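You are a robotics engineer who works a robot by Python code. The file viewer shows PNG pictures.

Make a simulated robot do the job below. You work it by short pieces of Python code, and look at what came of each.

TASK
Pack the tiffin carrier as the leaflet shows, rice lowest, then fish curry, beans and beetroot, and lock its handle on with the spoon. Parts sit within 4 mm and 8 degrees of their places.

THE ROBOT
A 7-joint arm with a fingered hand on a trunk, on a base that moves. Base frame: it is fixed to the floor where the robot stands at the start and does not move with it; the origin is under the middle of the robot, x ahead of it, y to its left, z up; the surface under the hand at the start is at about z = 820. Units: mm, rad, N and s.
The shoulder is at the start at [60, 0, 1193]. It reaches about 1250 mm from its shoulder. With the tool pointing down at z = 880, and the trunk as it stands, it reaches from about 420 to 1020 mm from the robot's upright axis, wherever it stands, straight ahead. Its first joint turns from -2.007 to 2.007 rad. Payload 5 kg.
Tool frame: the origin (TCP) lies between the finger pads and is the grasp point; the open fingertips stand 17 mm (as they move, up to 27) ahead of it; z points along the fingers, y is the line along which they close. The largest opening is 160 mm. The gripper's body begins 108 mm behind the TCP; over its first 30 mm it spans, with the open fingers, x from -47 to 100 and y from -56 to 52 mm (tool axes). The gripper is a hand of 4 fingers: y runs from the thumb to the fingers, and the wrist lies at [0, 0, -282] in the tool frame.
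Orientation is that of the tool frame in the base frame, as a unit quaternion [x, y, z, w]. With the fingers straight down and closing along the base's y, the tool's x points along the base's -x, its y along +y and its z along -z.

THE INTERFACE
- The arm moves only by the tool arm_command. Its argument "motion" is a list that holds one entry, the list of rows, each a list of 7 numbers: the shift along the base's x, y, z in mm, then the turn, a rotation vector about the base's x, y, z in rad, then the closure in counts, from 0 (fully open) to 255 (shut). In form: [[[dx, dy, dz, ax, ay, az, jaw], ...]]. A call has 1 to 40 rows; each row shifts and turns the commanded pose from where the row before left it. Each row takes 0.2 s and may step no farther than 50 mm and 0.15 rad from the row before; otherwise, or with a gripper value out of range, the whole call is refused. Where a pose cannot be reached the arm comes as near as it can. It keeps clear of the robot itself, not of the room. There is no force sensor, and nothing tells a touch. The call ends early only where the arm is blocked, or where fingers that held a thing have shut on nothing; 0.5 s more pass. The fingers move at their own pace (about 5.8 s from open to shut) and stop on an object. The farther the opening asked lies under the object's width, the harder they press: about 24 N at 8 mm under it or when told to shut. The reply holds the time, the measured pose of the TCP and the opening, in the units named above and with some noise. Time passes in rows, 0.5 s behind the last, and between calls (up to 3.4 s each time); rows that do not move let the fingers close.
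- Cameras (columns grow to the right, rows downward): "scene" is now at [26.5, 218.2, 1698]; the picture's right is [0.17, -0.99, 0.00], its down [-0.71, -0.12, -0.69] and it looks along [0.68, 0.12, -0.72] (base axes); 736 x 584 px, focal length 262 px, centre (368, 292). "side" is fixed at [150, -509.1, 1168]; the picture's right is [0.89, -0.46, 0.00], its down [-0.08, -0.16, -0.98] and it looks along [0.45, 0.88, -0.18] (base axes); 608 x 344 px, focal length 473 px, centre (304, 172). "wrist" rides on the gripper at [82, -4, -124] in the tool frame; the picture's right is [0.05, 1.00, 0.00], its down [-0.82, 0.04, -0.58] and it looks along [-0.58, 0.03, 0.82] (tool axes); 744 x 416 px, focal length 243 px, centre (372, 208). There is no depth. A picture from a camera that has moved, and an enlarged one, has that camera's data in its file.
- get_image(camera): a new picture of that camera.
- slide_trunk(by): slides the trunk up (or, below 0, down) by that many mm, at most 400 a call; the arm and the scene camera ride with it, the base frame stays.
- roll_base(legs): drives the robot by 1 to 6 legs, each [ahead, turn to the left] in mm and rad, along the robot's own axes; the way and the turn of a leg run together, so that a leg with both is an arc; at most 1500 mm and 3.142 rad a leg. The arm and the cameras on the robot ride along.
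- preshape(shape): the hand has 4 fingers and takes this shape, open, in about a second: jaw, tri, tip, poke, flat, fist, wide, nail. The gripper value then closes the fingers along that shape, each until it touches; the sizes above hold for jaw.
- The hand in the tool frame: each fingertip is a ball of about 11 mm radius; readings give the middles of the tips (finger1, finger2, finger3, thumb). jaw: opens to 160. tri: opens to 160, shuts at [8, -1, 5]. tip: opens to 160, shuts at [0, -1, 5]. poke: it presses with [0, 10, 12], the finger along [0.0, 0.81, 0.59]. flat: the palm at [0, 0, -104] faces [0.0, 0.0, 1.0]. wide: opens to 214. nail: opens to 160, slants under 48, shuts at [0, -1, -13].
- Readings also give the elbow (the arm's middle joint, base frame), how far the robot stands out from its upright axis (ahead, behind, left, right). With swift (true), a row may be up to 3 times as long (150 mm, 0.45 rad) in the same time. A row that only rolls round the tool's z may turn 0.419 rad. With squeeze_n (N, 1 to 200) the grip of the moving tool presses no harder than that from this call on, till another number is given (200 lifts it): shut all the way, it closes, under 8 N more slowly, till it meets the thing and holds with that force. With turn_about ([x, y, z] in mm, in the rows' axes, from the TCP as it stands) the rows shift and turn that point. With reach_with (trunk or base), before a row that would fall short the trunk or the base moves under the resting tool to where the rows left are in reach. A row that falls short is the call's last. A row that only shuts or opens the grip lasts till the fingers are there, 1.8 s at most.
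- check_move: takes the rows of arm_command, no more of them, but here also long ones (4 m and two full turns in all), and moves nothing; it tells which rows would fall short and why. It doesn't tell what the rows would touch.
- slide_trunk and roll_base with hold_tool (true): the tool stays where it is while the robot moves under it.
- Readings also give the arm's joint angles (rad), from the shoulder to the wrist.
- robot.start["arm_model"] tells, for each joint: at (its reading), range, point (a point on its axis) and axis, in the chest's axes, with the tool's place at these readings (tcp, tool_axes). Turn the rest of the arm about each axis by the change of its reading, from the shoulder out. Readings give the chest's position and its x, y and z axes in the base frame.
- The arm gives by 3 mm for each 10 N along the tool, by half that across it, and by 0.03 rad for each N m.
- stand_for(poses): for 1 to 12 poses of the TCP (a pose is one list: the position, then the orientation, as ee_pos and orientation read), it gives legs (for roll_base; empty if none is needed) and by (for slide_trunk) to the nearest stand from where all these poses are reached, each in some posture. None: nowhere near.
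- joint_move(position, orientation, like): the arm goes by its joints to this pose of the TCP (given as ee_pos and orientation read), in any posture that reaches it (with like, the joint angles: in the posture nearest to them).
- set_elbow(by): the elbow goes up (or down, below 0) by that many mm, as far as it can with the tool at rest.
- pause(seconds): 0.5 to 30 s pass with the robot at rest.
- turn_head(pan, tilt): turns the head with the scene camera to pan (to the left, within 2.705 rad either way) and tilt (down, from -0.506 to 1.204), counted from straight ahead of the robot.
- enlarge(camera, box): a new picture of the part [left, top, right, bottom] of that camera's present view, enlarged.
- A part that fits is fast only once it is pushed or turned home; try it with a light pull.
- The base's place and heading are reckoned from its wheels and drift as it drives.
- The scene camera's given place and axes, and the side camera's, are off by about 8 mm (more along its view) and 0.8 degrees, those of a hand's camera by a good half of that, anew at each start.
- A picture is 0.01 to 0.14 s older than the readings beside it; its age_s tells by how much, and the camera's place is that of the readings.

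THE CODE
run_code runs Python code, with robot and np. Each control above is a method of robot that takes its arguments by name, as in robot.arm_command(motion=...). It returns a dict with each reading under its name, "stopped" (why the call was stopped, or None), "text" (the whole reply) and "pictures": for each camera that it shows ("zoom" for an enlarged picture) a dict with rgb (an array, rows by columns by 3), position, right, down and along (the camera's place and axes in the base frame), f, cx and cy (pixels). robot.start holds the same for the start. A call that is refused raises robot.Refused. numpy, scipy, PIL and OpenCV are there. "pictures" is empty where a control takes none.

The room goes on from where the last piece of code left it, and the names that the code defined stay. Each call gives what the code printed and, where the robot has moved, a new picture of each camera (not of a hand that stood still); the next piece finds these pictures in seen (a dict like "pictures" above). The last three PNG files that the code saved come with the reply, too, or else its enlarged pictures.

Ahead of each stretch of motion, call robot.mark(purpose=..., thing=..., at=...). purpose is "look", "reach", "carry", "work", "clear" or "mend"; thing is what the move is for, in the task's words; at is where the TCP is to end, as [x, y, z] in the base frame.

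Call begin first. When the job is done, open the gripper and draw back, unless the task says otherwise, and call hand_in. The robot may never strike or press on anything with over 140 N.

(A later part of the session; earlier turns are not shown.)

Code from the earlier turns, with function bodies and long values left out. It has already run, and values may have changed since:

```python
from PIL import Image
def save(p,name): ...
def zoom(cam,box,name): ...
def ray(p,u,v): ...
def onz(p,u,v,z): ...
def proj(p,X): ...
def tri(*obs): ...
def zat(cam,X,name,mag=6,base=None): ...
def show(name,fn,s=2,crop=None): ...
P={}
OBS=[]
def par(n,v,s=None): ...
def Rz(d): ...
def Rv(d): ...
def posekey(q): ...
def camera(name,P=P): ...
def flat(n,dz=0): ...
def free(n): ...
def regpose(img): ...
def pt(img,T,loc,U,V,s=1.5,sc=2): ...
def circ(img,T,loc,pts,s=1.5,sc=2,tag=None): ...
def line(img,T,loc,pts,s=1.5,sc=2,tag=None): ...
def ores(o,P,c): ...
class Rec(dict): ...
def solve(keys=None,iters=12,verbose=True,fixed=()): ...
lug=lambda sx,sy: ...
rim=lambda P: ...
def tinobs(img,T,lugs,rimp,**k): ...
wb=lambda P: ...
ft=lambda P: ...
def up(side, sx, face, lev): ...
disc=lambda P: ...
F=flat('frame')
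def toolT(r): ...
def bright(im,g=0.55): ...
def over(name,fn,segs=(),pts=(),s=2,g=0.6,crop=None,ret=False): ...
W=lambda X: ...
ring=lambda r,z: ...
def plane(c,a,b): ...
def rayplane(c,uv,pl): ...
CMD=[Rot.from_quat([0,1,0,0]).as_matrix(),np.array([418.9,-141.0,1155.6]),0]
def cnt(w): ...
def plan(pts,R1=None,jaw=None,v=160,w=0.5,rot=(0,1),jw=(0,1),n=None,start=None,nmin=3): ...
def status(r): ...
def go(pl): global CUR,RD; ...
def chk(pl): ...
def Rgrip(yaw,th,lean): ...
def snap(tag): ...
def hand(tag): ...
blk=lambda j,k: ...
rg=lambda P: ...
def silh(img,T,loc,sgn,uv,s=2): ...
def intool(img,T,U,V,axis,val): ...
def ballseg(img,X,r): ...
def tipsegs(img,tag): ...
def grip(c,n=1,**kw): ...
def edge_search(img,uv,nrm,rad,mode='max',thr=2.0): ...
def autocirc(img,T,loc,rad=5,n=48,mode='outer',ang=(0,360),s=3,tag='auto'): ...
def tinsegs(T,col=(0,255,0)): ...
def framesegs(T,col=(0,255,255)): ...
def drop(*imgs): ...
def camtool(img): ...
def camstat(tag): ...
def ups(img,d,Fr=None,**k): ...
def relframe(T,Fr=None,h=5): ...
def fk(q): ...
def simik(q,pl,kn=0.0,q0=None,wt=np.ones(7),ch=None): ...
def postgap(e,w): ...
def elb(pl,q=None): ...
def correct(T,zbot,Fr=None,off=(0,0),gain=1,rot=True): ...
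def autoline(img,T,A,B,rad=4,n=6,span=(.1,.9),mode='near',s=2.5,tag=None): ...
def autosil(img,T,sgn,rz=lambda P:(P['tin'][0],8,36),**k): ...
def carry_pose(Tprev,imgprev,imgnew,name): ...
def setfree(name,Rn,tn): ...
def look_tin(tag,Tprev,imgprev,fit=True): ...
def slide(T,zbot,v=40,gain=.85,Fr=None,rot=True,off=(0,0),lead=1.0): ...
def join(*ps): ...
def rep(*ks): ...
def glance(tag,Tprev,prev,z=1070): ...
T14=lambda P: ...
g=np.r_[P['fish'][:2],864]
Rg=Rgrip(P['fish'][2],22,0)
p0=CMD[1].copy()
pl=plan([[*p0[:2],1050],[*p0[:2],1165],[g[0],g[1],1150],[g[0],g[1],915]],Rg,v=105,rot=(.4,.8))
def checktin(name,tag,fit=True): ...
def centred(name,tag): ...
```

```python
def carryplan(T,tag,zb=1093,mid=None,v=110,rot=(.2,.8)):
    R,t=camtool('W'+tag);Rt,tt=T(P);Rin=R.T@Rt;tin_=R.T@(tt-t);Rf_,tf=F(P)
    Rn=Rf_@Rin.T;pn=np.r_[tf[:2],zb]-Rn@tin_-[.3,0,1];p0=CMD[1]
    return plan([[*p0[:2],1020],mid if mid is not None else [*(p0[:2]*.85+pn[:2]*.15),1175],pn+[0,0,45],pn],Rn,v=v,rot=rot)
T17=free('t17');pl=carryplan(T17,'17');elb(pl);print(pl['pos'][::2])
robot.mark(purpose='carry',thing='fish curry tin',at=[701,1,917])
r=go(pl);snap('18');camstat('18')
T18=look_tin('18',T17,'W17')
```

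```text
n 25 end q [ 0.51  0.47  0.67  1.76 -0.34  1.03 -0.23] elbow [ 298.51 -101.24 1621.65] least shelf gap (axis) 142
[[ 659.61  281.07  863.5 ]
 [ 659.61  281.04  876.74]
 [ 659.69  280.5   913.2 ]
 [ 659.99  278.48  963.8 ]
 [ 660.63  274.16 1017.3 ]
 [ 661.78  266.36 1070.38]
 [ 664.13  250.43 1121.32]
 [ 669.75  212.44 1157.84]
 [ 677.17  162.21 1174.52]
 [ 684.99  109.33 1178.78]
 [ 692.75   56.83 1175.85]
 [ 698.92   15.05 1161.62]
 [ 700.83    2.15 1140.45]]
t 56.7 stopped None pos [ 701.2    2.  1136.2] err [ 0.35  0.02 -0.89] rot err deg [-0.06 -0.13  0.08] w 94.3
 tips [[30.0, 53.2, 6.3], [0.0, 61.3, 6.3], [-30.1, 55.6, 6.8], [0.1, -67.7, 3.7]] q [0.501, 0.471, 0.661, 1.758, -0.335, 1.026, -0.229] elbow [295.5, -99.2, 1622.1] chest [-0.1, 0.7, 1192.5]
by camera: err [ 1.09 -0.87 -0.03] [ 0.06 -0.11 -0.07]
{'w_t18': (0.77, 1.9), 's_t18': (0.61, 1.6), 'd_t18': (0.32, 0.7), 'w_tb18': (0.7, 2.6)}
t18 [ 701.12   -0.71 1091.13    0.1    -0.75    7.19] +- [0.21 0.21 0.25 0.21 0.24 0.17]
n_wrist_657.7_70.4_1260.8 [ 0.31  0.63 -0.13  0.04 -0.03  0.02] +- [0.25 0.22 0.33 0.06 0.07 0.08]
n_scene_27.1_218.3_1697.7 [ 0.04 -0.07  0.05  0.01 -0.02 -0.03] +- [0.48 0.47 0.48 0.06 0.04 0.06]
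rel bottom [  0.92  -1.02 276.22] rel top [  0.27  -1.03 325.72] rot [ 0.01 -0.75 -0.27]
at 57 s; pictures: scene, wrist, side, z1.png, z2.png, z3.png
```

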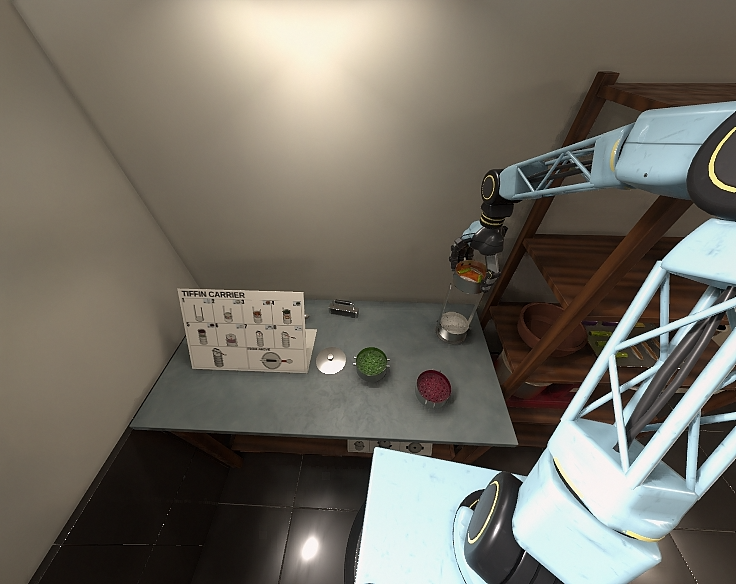

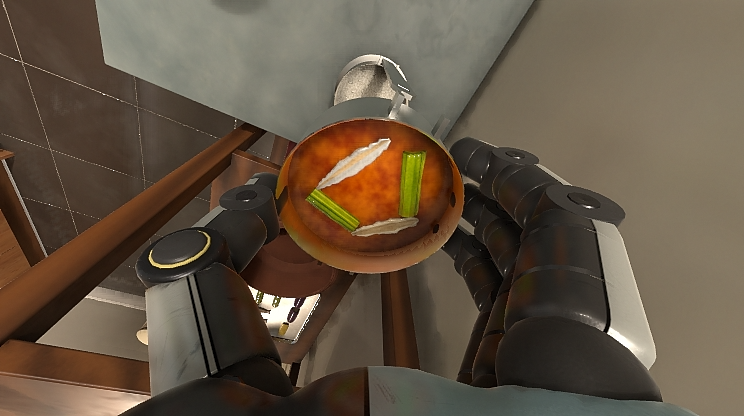

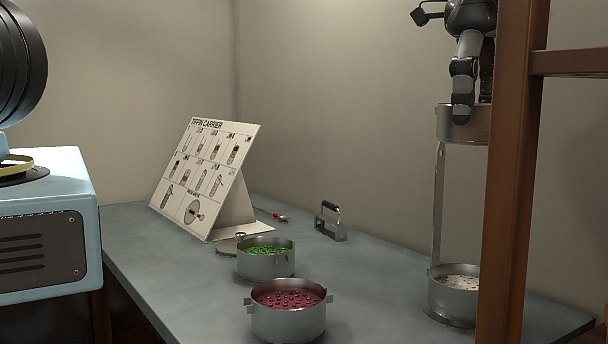

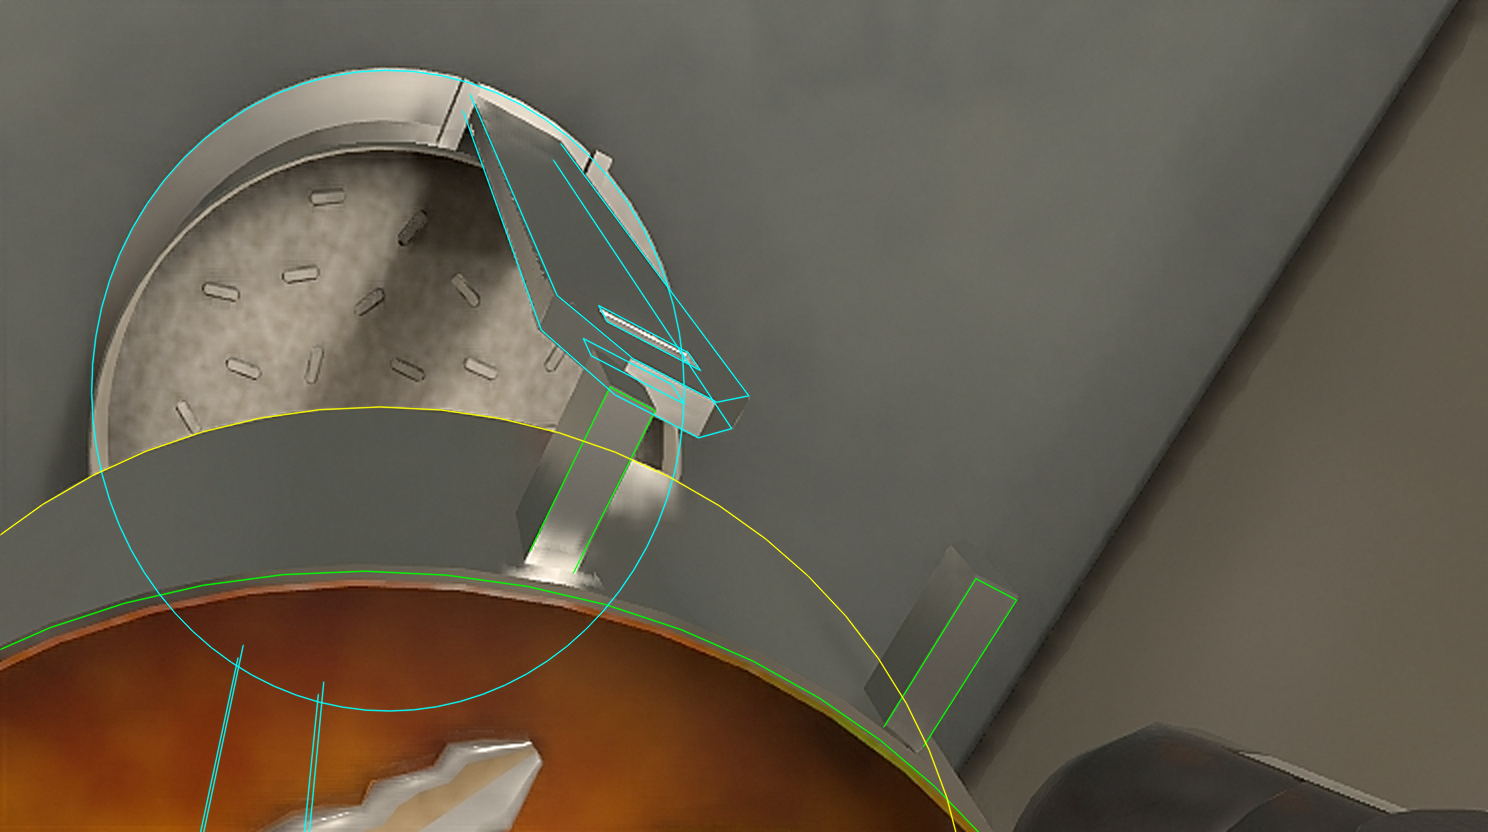

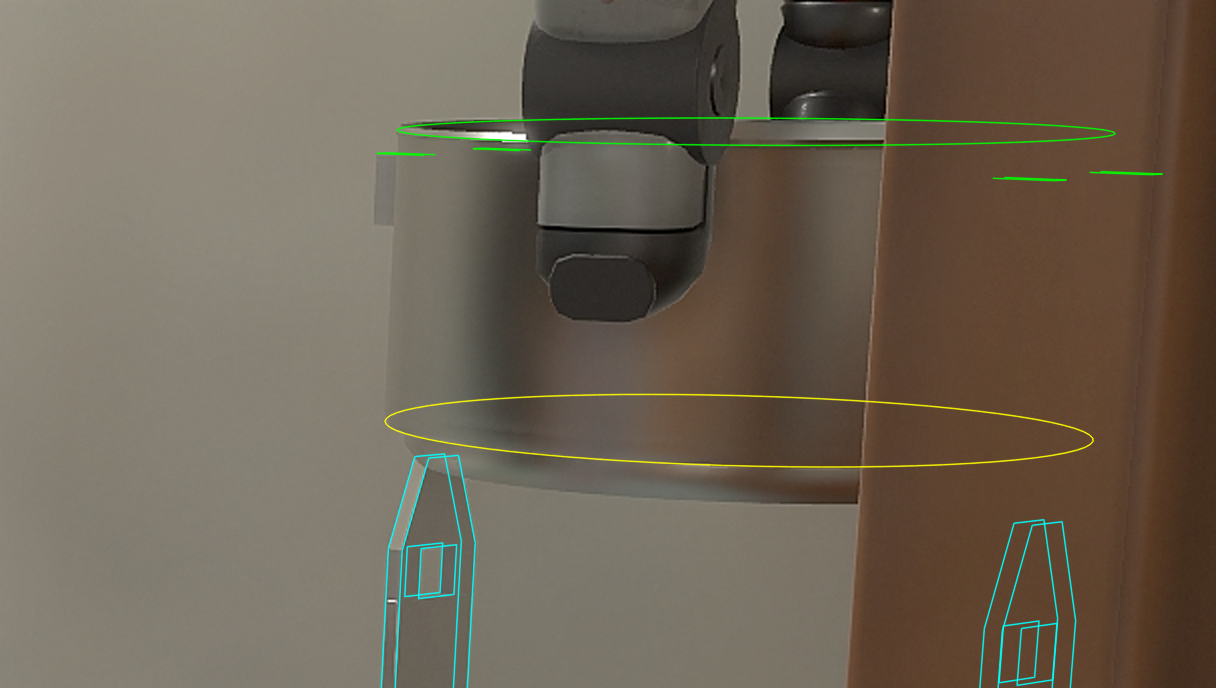

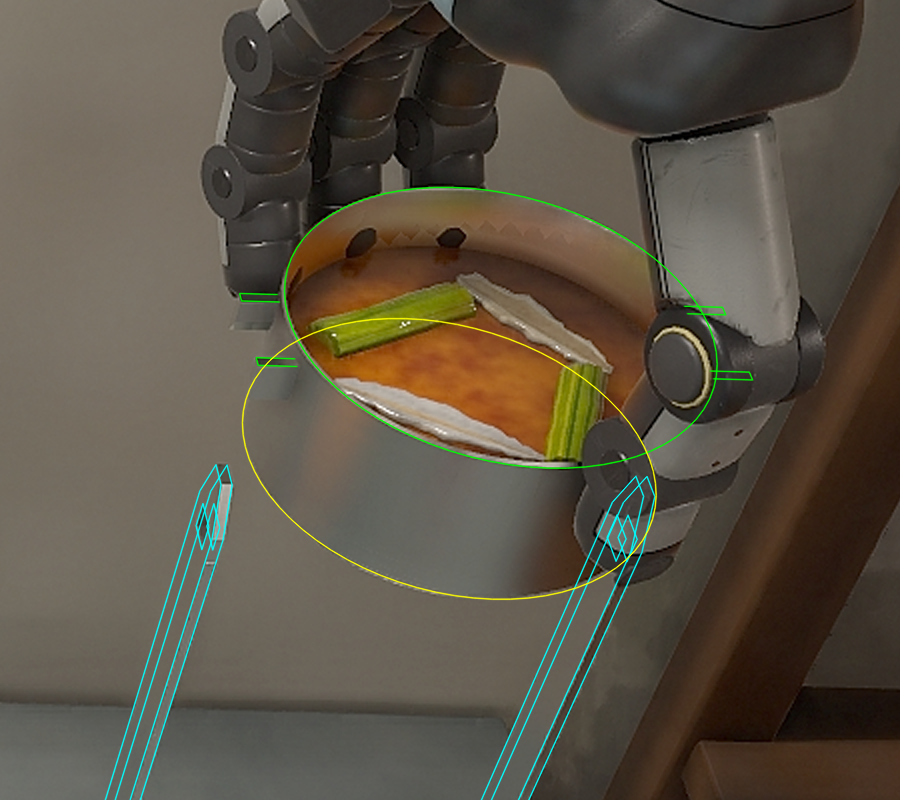

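```python
r=go(slide(T18,1076,v=15,gain=.7,lead=1));snap('19');camstat('19')
T19=look_tin('19',T18,'W18')
```

```text
t 58.2 stopped None pos [ 701.9    2.  1123. ] err [ 1.41 -0.66  1.04] rot err deg [ 0.09 -0.3  -0.16] w 94.3
 tips [[30.0, 53.2, 6.3], [0.0, 61.3, 6.3], [-30.1, 55.6, 6.8], [0.1, -67.7, 3.7]] q [0.49, 0.487, 0.651, 1.765, -0.344, 1.014, -0.222] elbow [304.9, -100.6, 1616.1] chest [-0.3, 0.6, 1192.5]
by camera: err [ 1.22 -0.95  0.51] [ 0.09 -0.05 -0.23]
{'w_t19': (0.82, 2.0), 's_t19': (0.39, 0.9), 'd_t19': (0.36, 0.6), 'w_tb19': (0.5, 1.6)}
t19 [ 699.63   -0.63 1077.46   -0.28    0.27    7.4 ] +- [0.2  0.21 0.24 0.2  0.24 0.16]
n_wrist_658.7_71.1_1246.6 [-0.2   0.23  0.5  -0.02  0.    0.  ] +- [0.24 0.21 0.33 0.07 0.07 0.08]
n_scene_26.7_218.2_1697.7 [ 0.04 -0.03  0.01  0.    0.   -0.01] +- [0.48 0.47 0.48 0.06 0.04 0.06]
rel bottom [ -0.45  -0.73 262.56] rel top [ -0.19  -0.53 312.06] rot [-0.24  0.3  -0.06]
at 58 s; pictures: scene, wrist, side, z1.png, z2.png, z3.png
```

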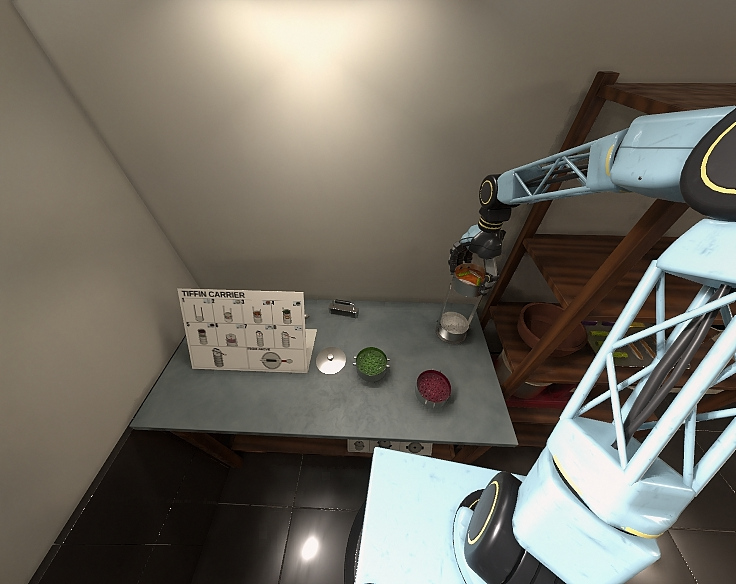

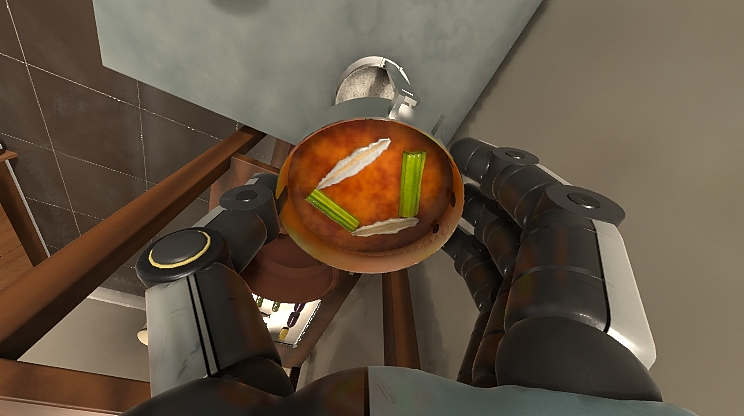

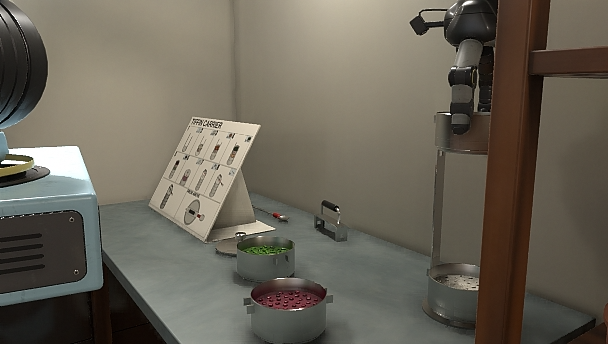

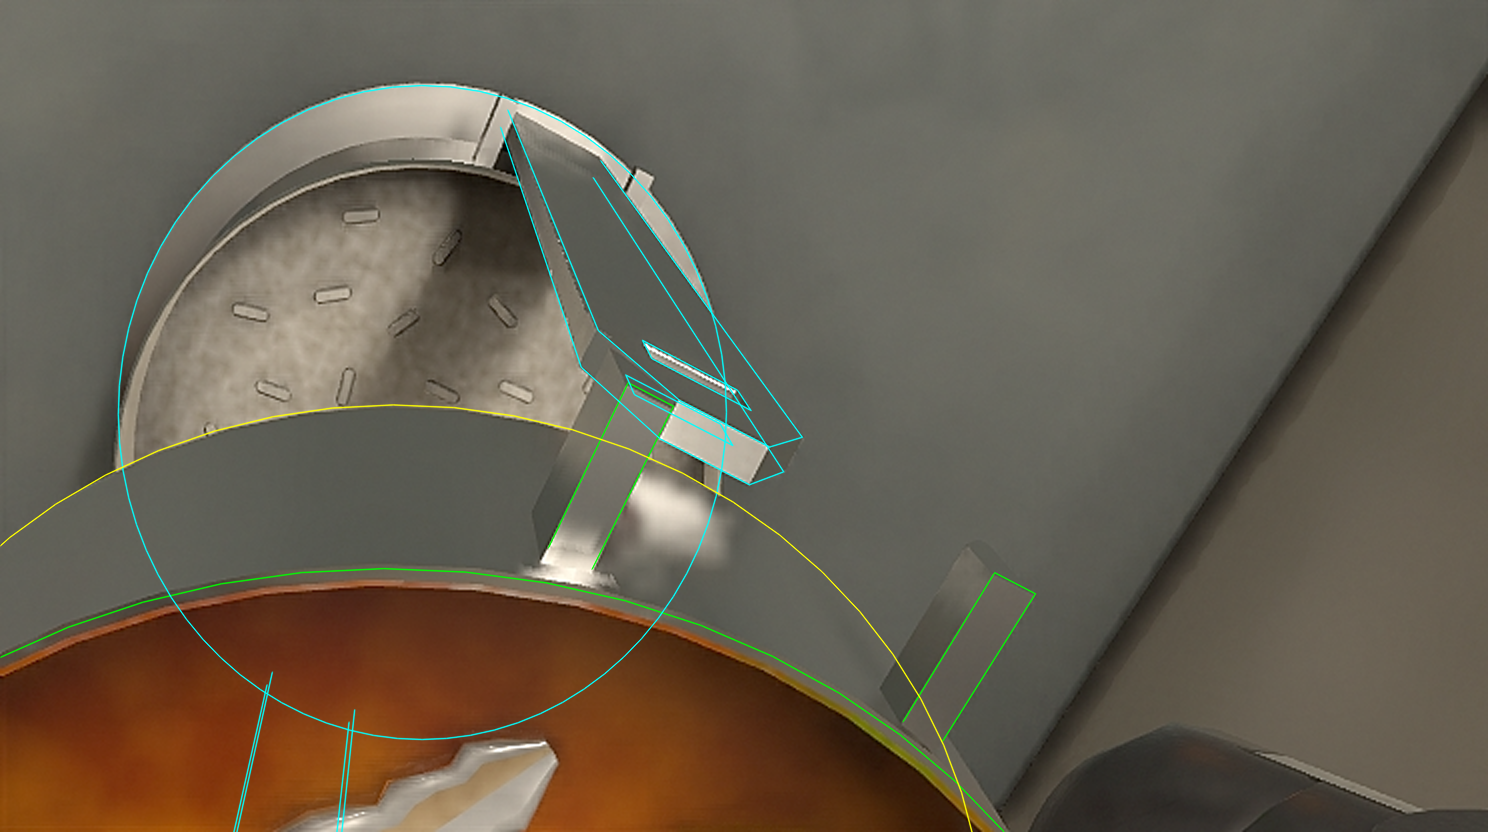

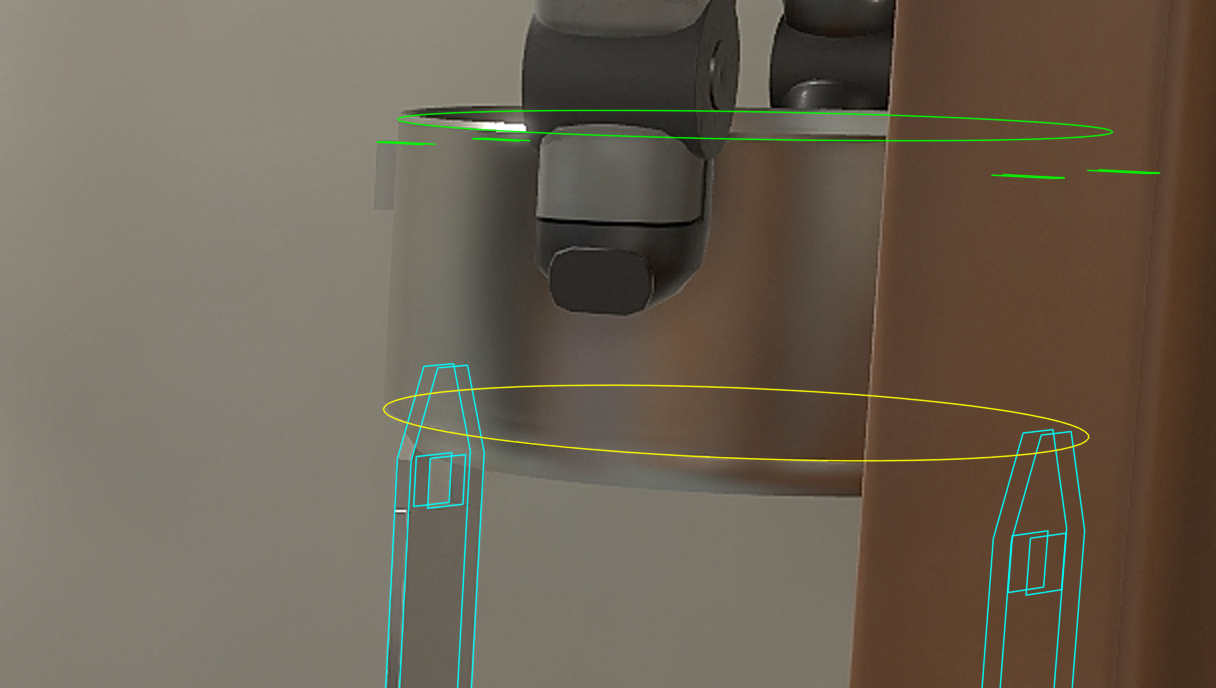

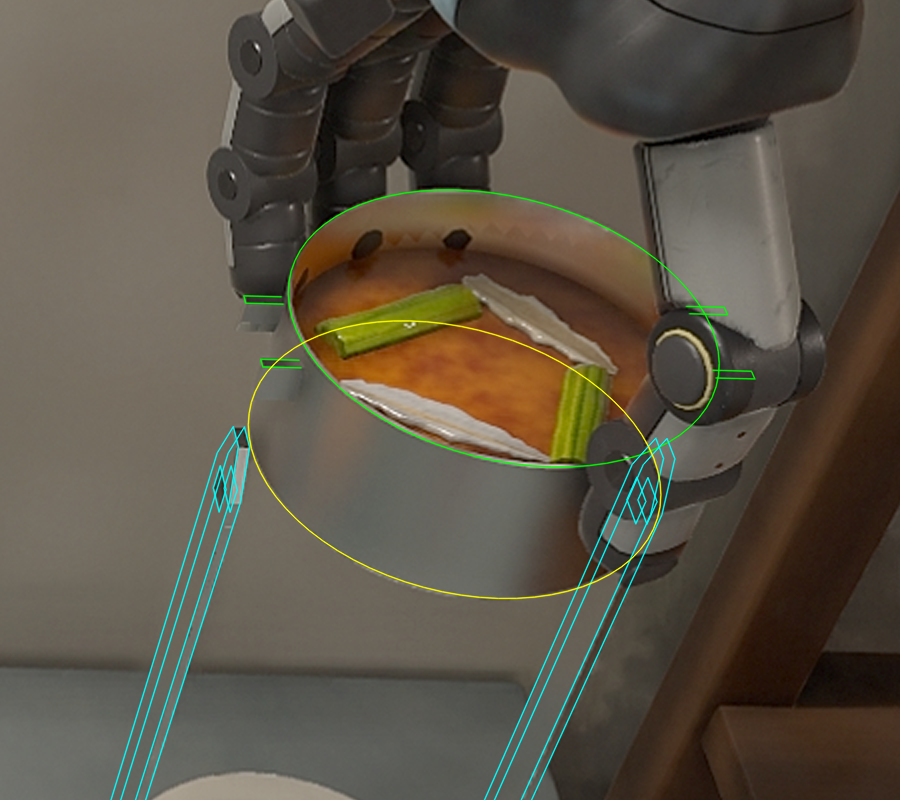

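```python
r=go(slide(T19,880,v=45,gain=.4));snap('20');camstat('20')
T20=glance('20',T19,'19',z=1030)
zat('side',[695,20,880],'d_b20',mag=4);over('d_b20','z2.png',tinsegs(T20),g=.7)
```

```text
t 63.2 stopped None pos [701.6   2.6 924.7] err [ 1.05 -0.3   0.18] rot err deg [-0.12 -0.13  0.23] w 94.2
 tips [[30.0, 53.2, 6.3], [0.0, 61.3, 6.3], [-30.1, 55.6, 6.8], [0.1, -67.7, 3.7]] q [0.384, 0.733, 0.513, 1.862, -0.541, 0.698, -0.073] elbow [404.1, -115.1, 1540.2] chest [-0.1, 0.7, 1192.8]
by camera: err [ 0.63 -0.38  1.31] [-0.12  0.14  0.29]
rel bottom [-0.73 -0.12 65.4 ] rel top [ -0.24   0.26 114.9 ] rot [-0.43  0.56  0.48]
at 63 s; pictures: scene, wrist, side, z1.png, z3.png, z2.png
```

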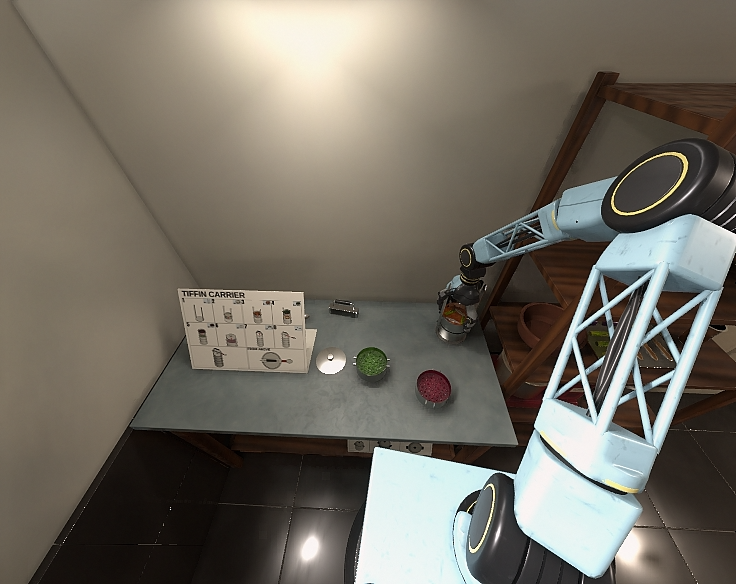

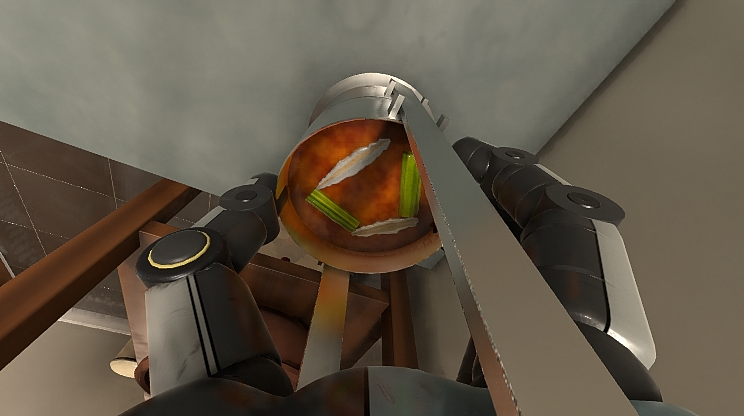

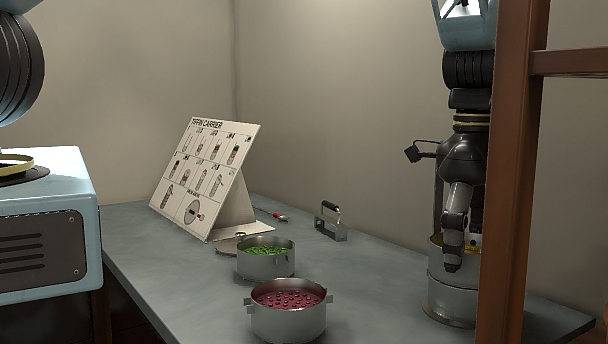

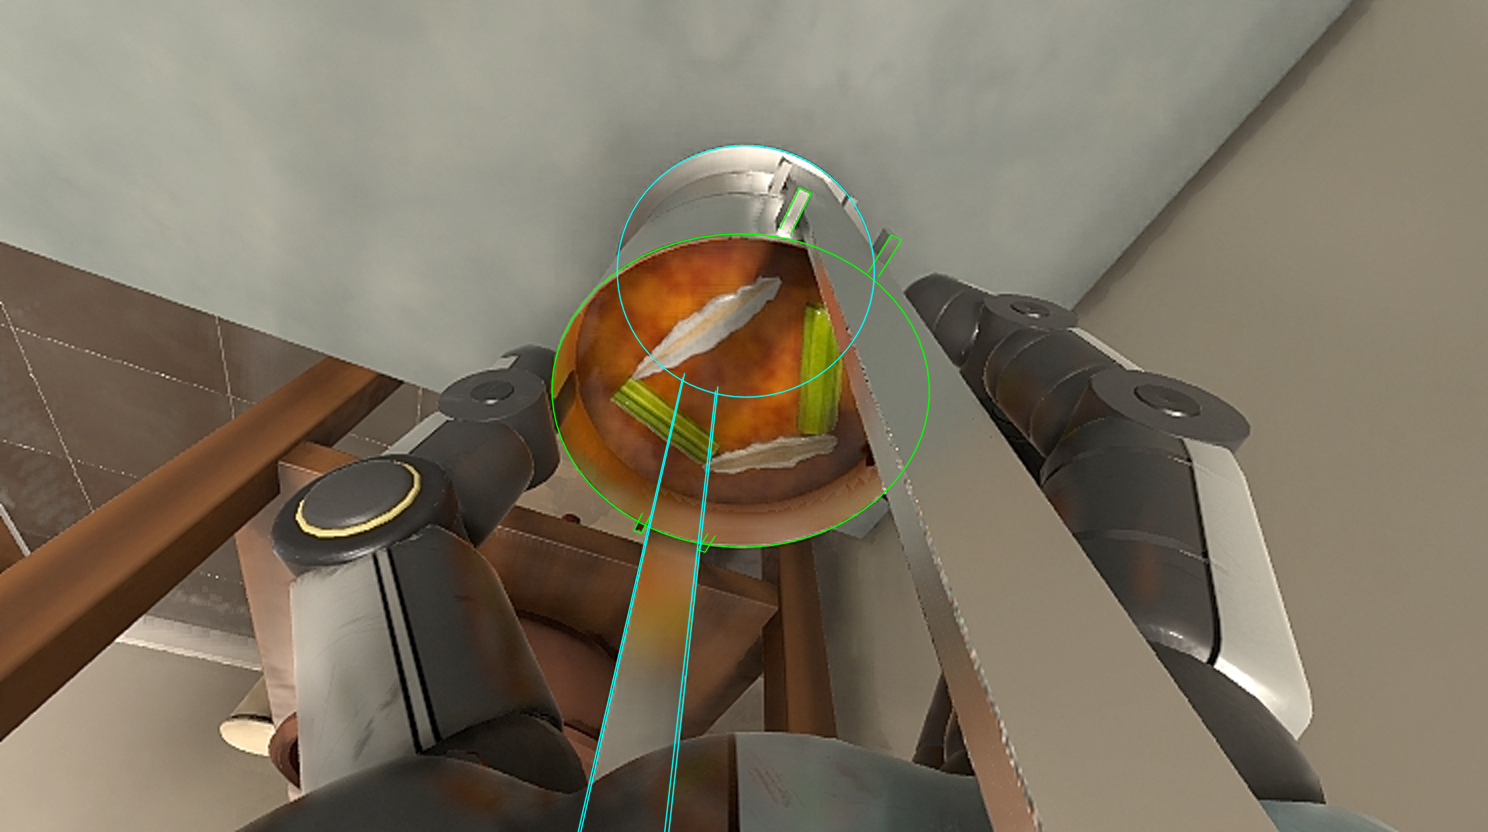

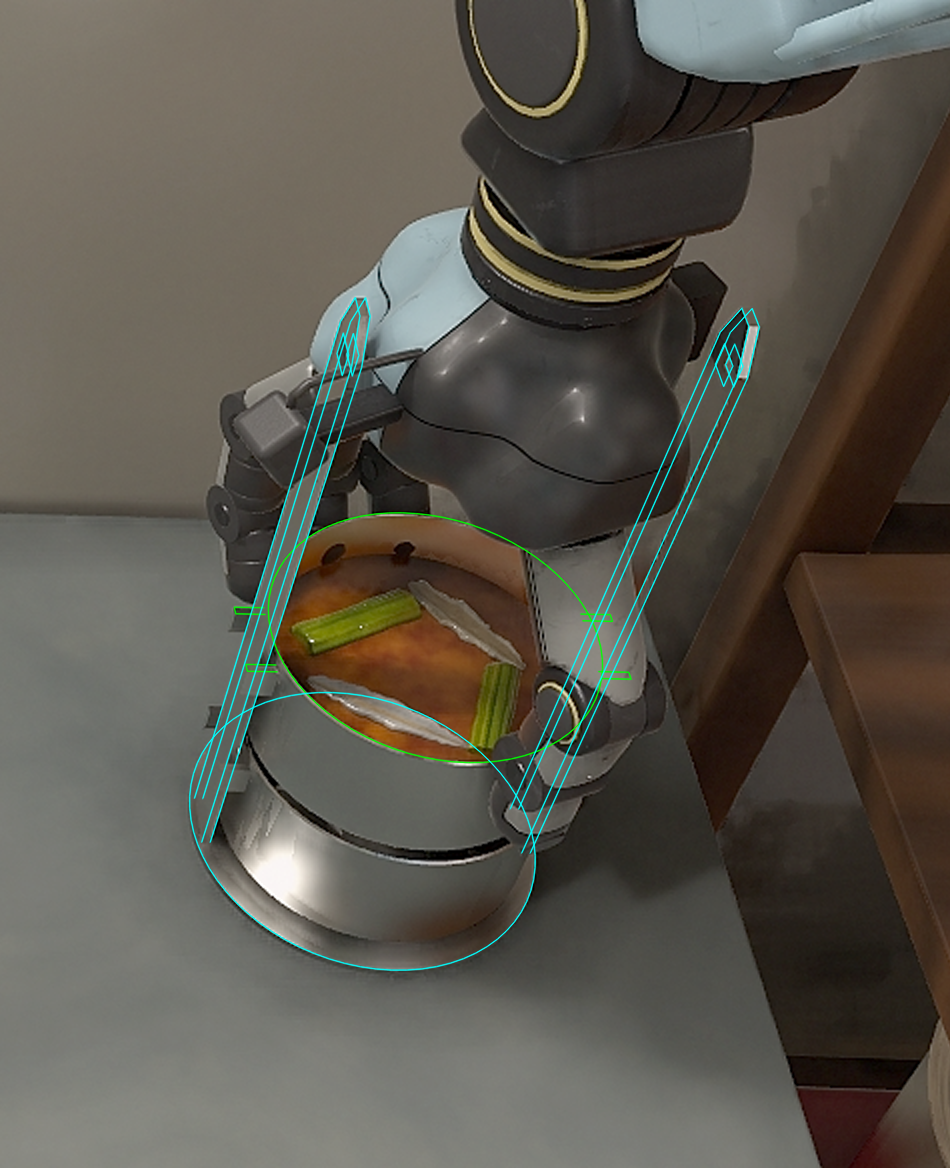

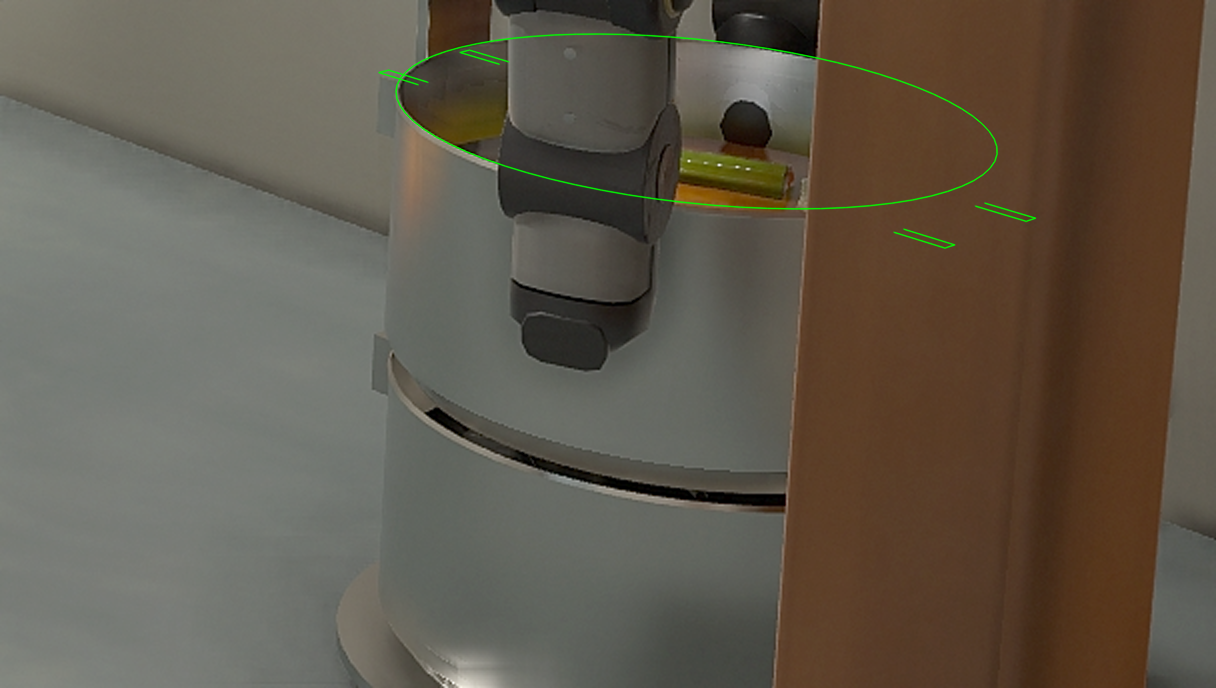

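```python
r=go(plan([CMD[1]+[-.3,-.5,-9.5]],v=12));snap('21');camstat('21')
zat('side',[695,20,880],'d_b21',mag=4);over('d_b21','z1.png',g=.7)
zat('scene',[699,0,890],'s_p21',mag=8);over('s_p21','z2.png',g=.7,s=1)
```

```text
t 64.4 stopped None pos [700.6   1.8 918. ] err [ 0.35 -0.6   2.98] rot err deg [-0.12 -0.13  0.23] w 94.4
 tips [[30.0, 53.2, 6.3], [0.0, 61.3, 6.3], [-29.6, 55.2, 6.3], [0.1, -67.7, 3.7]] q [0.38, 0.742, 0.506, 1.864, -0.546, 0.684, -0.07] elbow [408.0, -114.9, 1537.9] chest [-0.7, 0.6, 1192.9]
by camera: err [ 1.54 -0.05  3.49] [ 0.   -0.15  0.11]
at 64 s; pictures: scene, wrist, side, z1.png, z2.png
```

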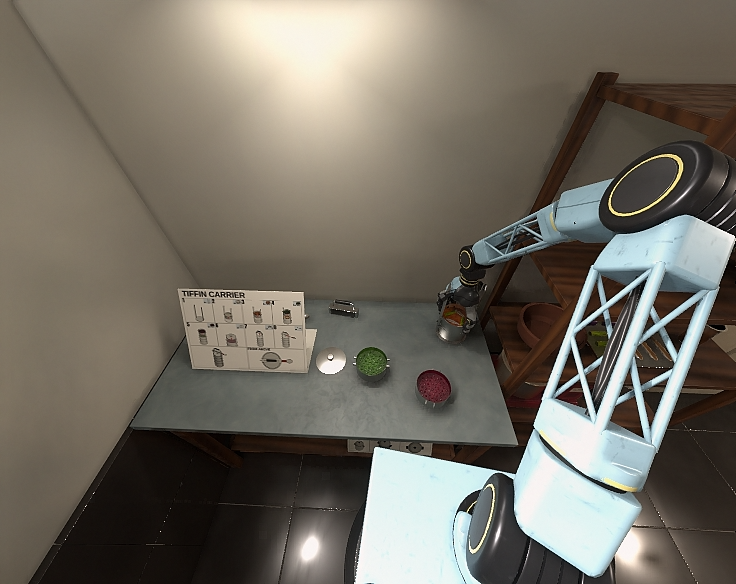

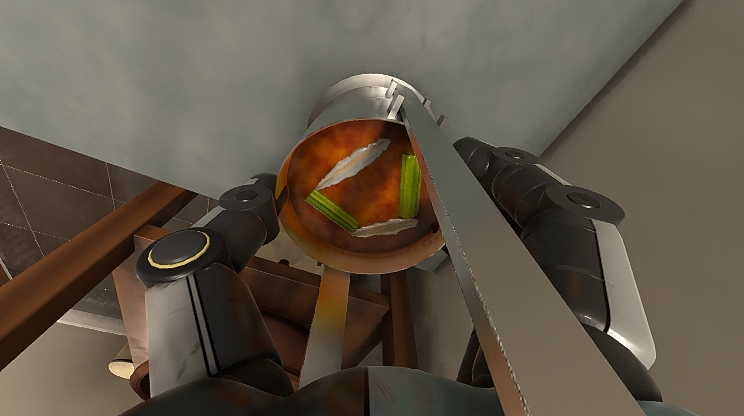

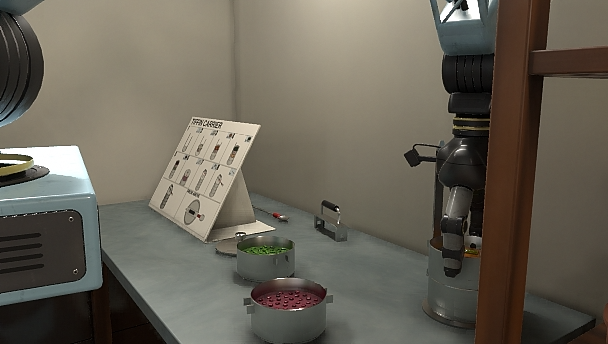

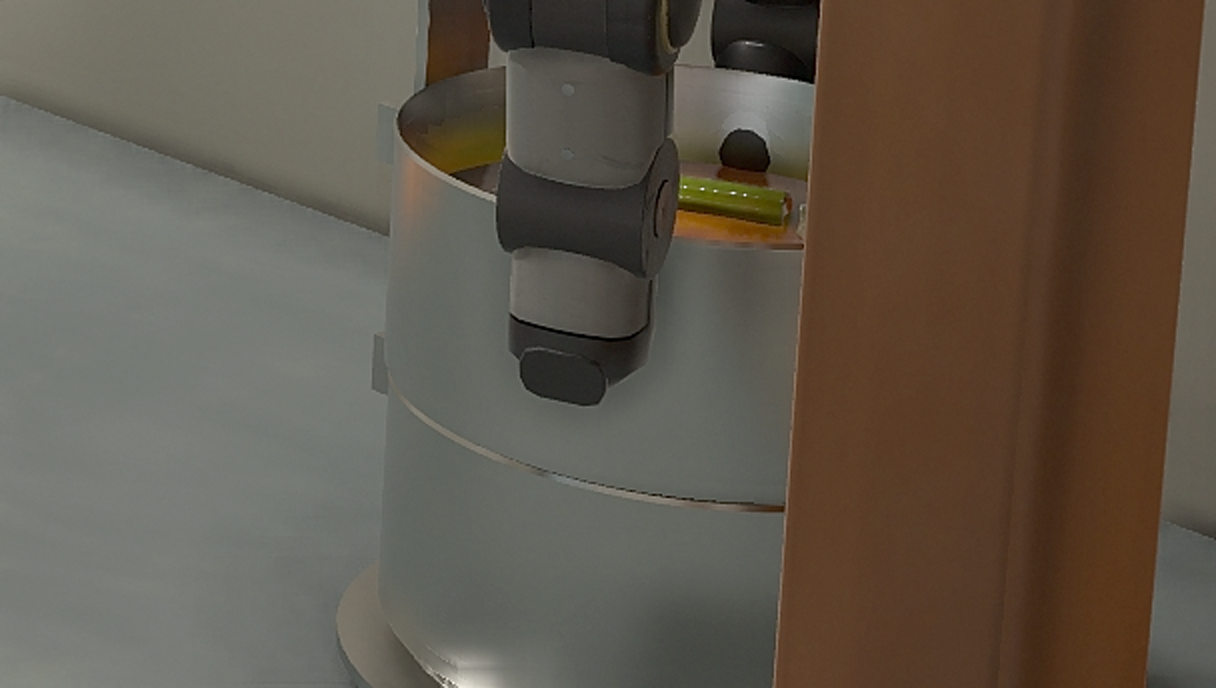

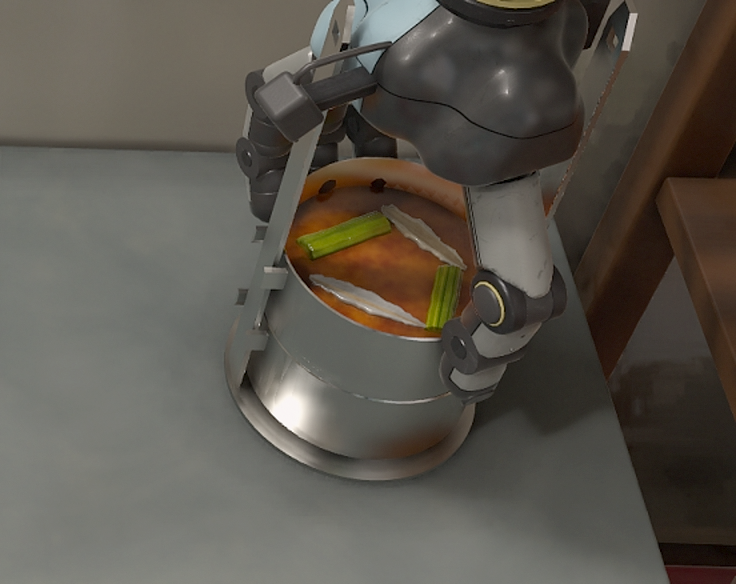

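```python
robot.mark(purpose='clear',thing='fish curry tin',at=[701,2,1140])
r=grip(cnt(135))
g=np.r_[P['beans'][:2],863.5];Rg=Rgrip(P['beans'][2],21,0);p0=CMD[1].copy()
pl=plan([[*p0[:2],1060],[*p0[:2],1160],[g[0],g[1],1140],[g[0],g[1],915]],Rg,v=115,rot=(.4,.8))
q=elb(pl);print(pl['pos'][::3])
robot.mark(purpose='reach',thing='beans tin',at=g.round().tolist())
r=go(pl);snap('22');camstat('22')
checktin('beans','22')
zat('side',[695,20,880],'d_b22',mag=4);over('d_b22','z3.png',framesegs(F),g=.7)
```

```text
t 66.2 stopped None pos [700.4   3.3 915.3] err [0.15 0.9  0.28] rot err deg [-0.12 -0.13  0.23] w 134.6
 tips [[29.9, 78.4, 7.2], [-0.1, 78.2, 5.8], [-29.9, 77.9, 5.8], [-0.1, -81.1, 3.3]] q [0.377, 0.747, 0.503, 1.862, -0.548, 0.684, -0.068] elbow [406.7, -115.3, 1533.6] chest [-0.4, 0.7, 1192.8]
n 32 end q [-0.15  0.59  0.52  2.2  -0.63  0.5   0.7 ] elbow [ 363.2    69.81 1585.44] least shelf gap (axis) 110
[[ 700.25    2.4   915.02]
 [ 700.25    2.4   938.85]
 [ 700.25    2.4  1002.32]
 [ 700.25    2.4  1084.17]
 [ 675.74   34.98 1144.01]
 [ 626.06  101.01 1151.67]
 [ 576.16  167.31 1147.21]
 [ 530.03  228.63 1117.15]
 [ 499.01  269.84 1053.08]
 [ 486.36  286.66  977.67]
 [ 483.99  289.81  925.76]]
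t 73.0 stopped None pos [484.7 289.2 913.7] err [ 0.78 -0.69 -1.3 ] rot err deg [-0.06 -0.1   0.12] w 135.0
 tips [[29.9, 78.4, 7.2], [-0.1, 78.2, 5.8], [-29.9, 77.9, 5.8], [-0.1, -81.1, 3.3]] q [-0.157, 0.595, 0.522, 2.199, -0.63, 0.497, 0.698] elbow [360.2, 68.0, 1587.2] chest [-0.3, 0.2, 1192.4]
by camera: err [ 1.61  0.14 -0.58] [-0.13  0.06  0.17]
at 73 s; pictures: scene, wrist, side, z1.png, z2.png, z3.png
```

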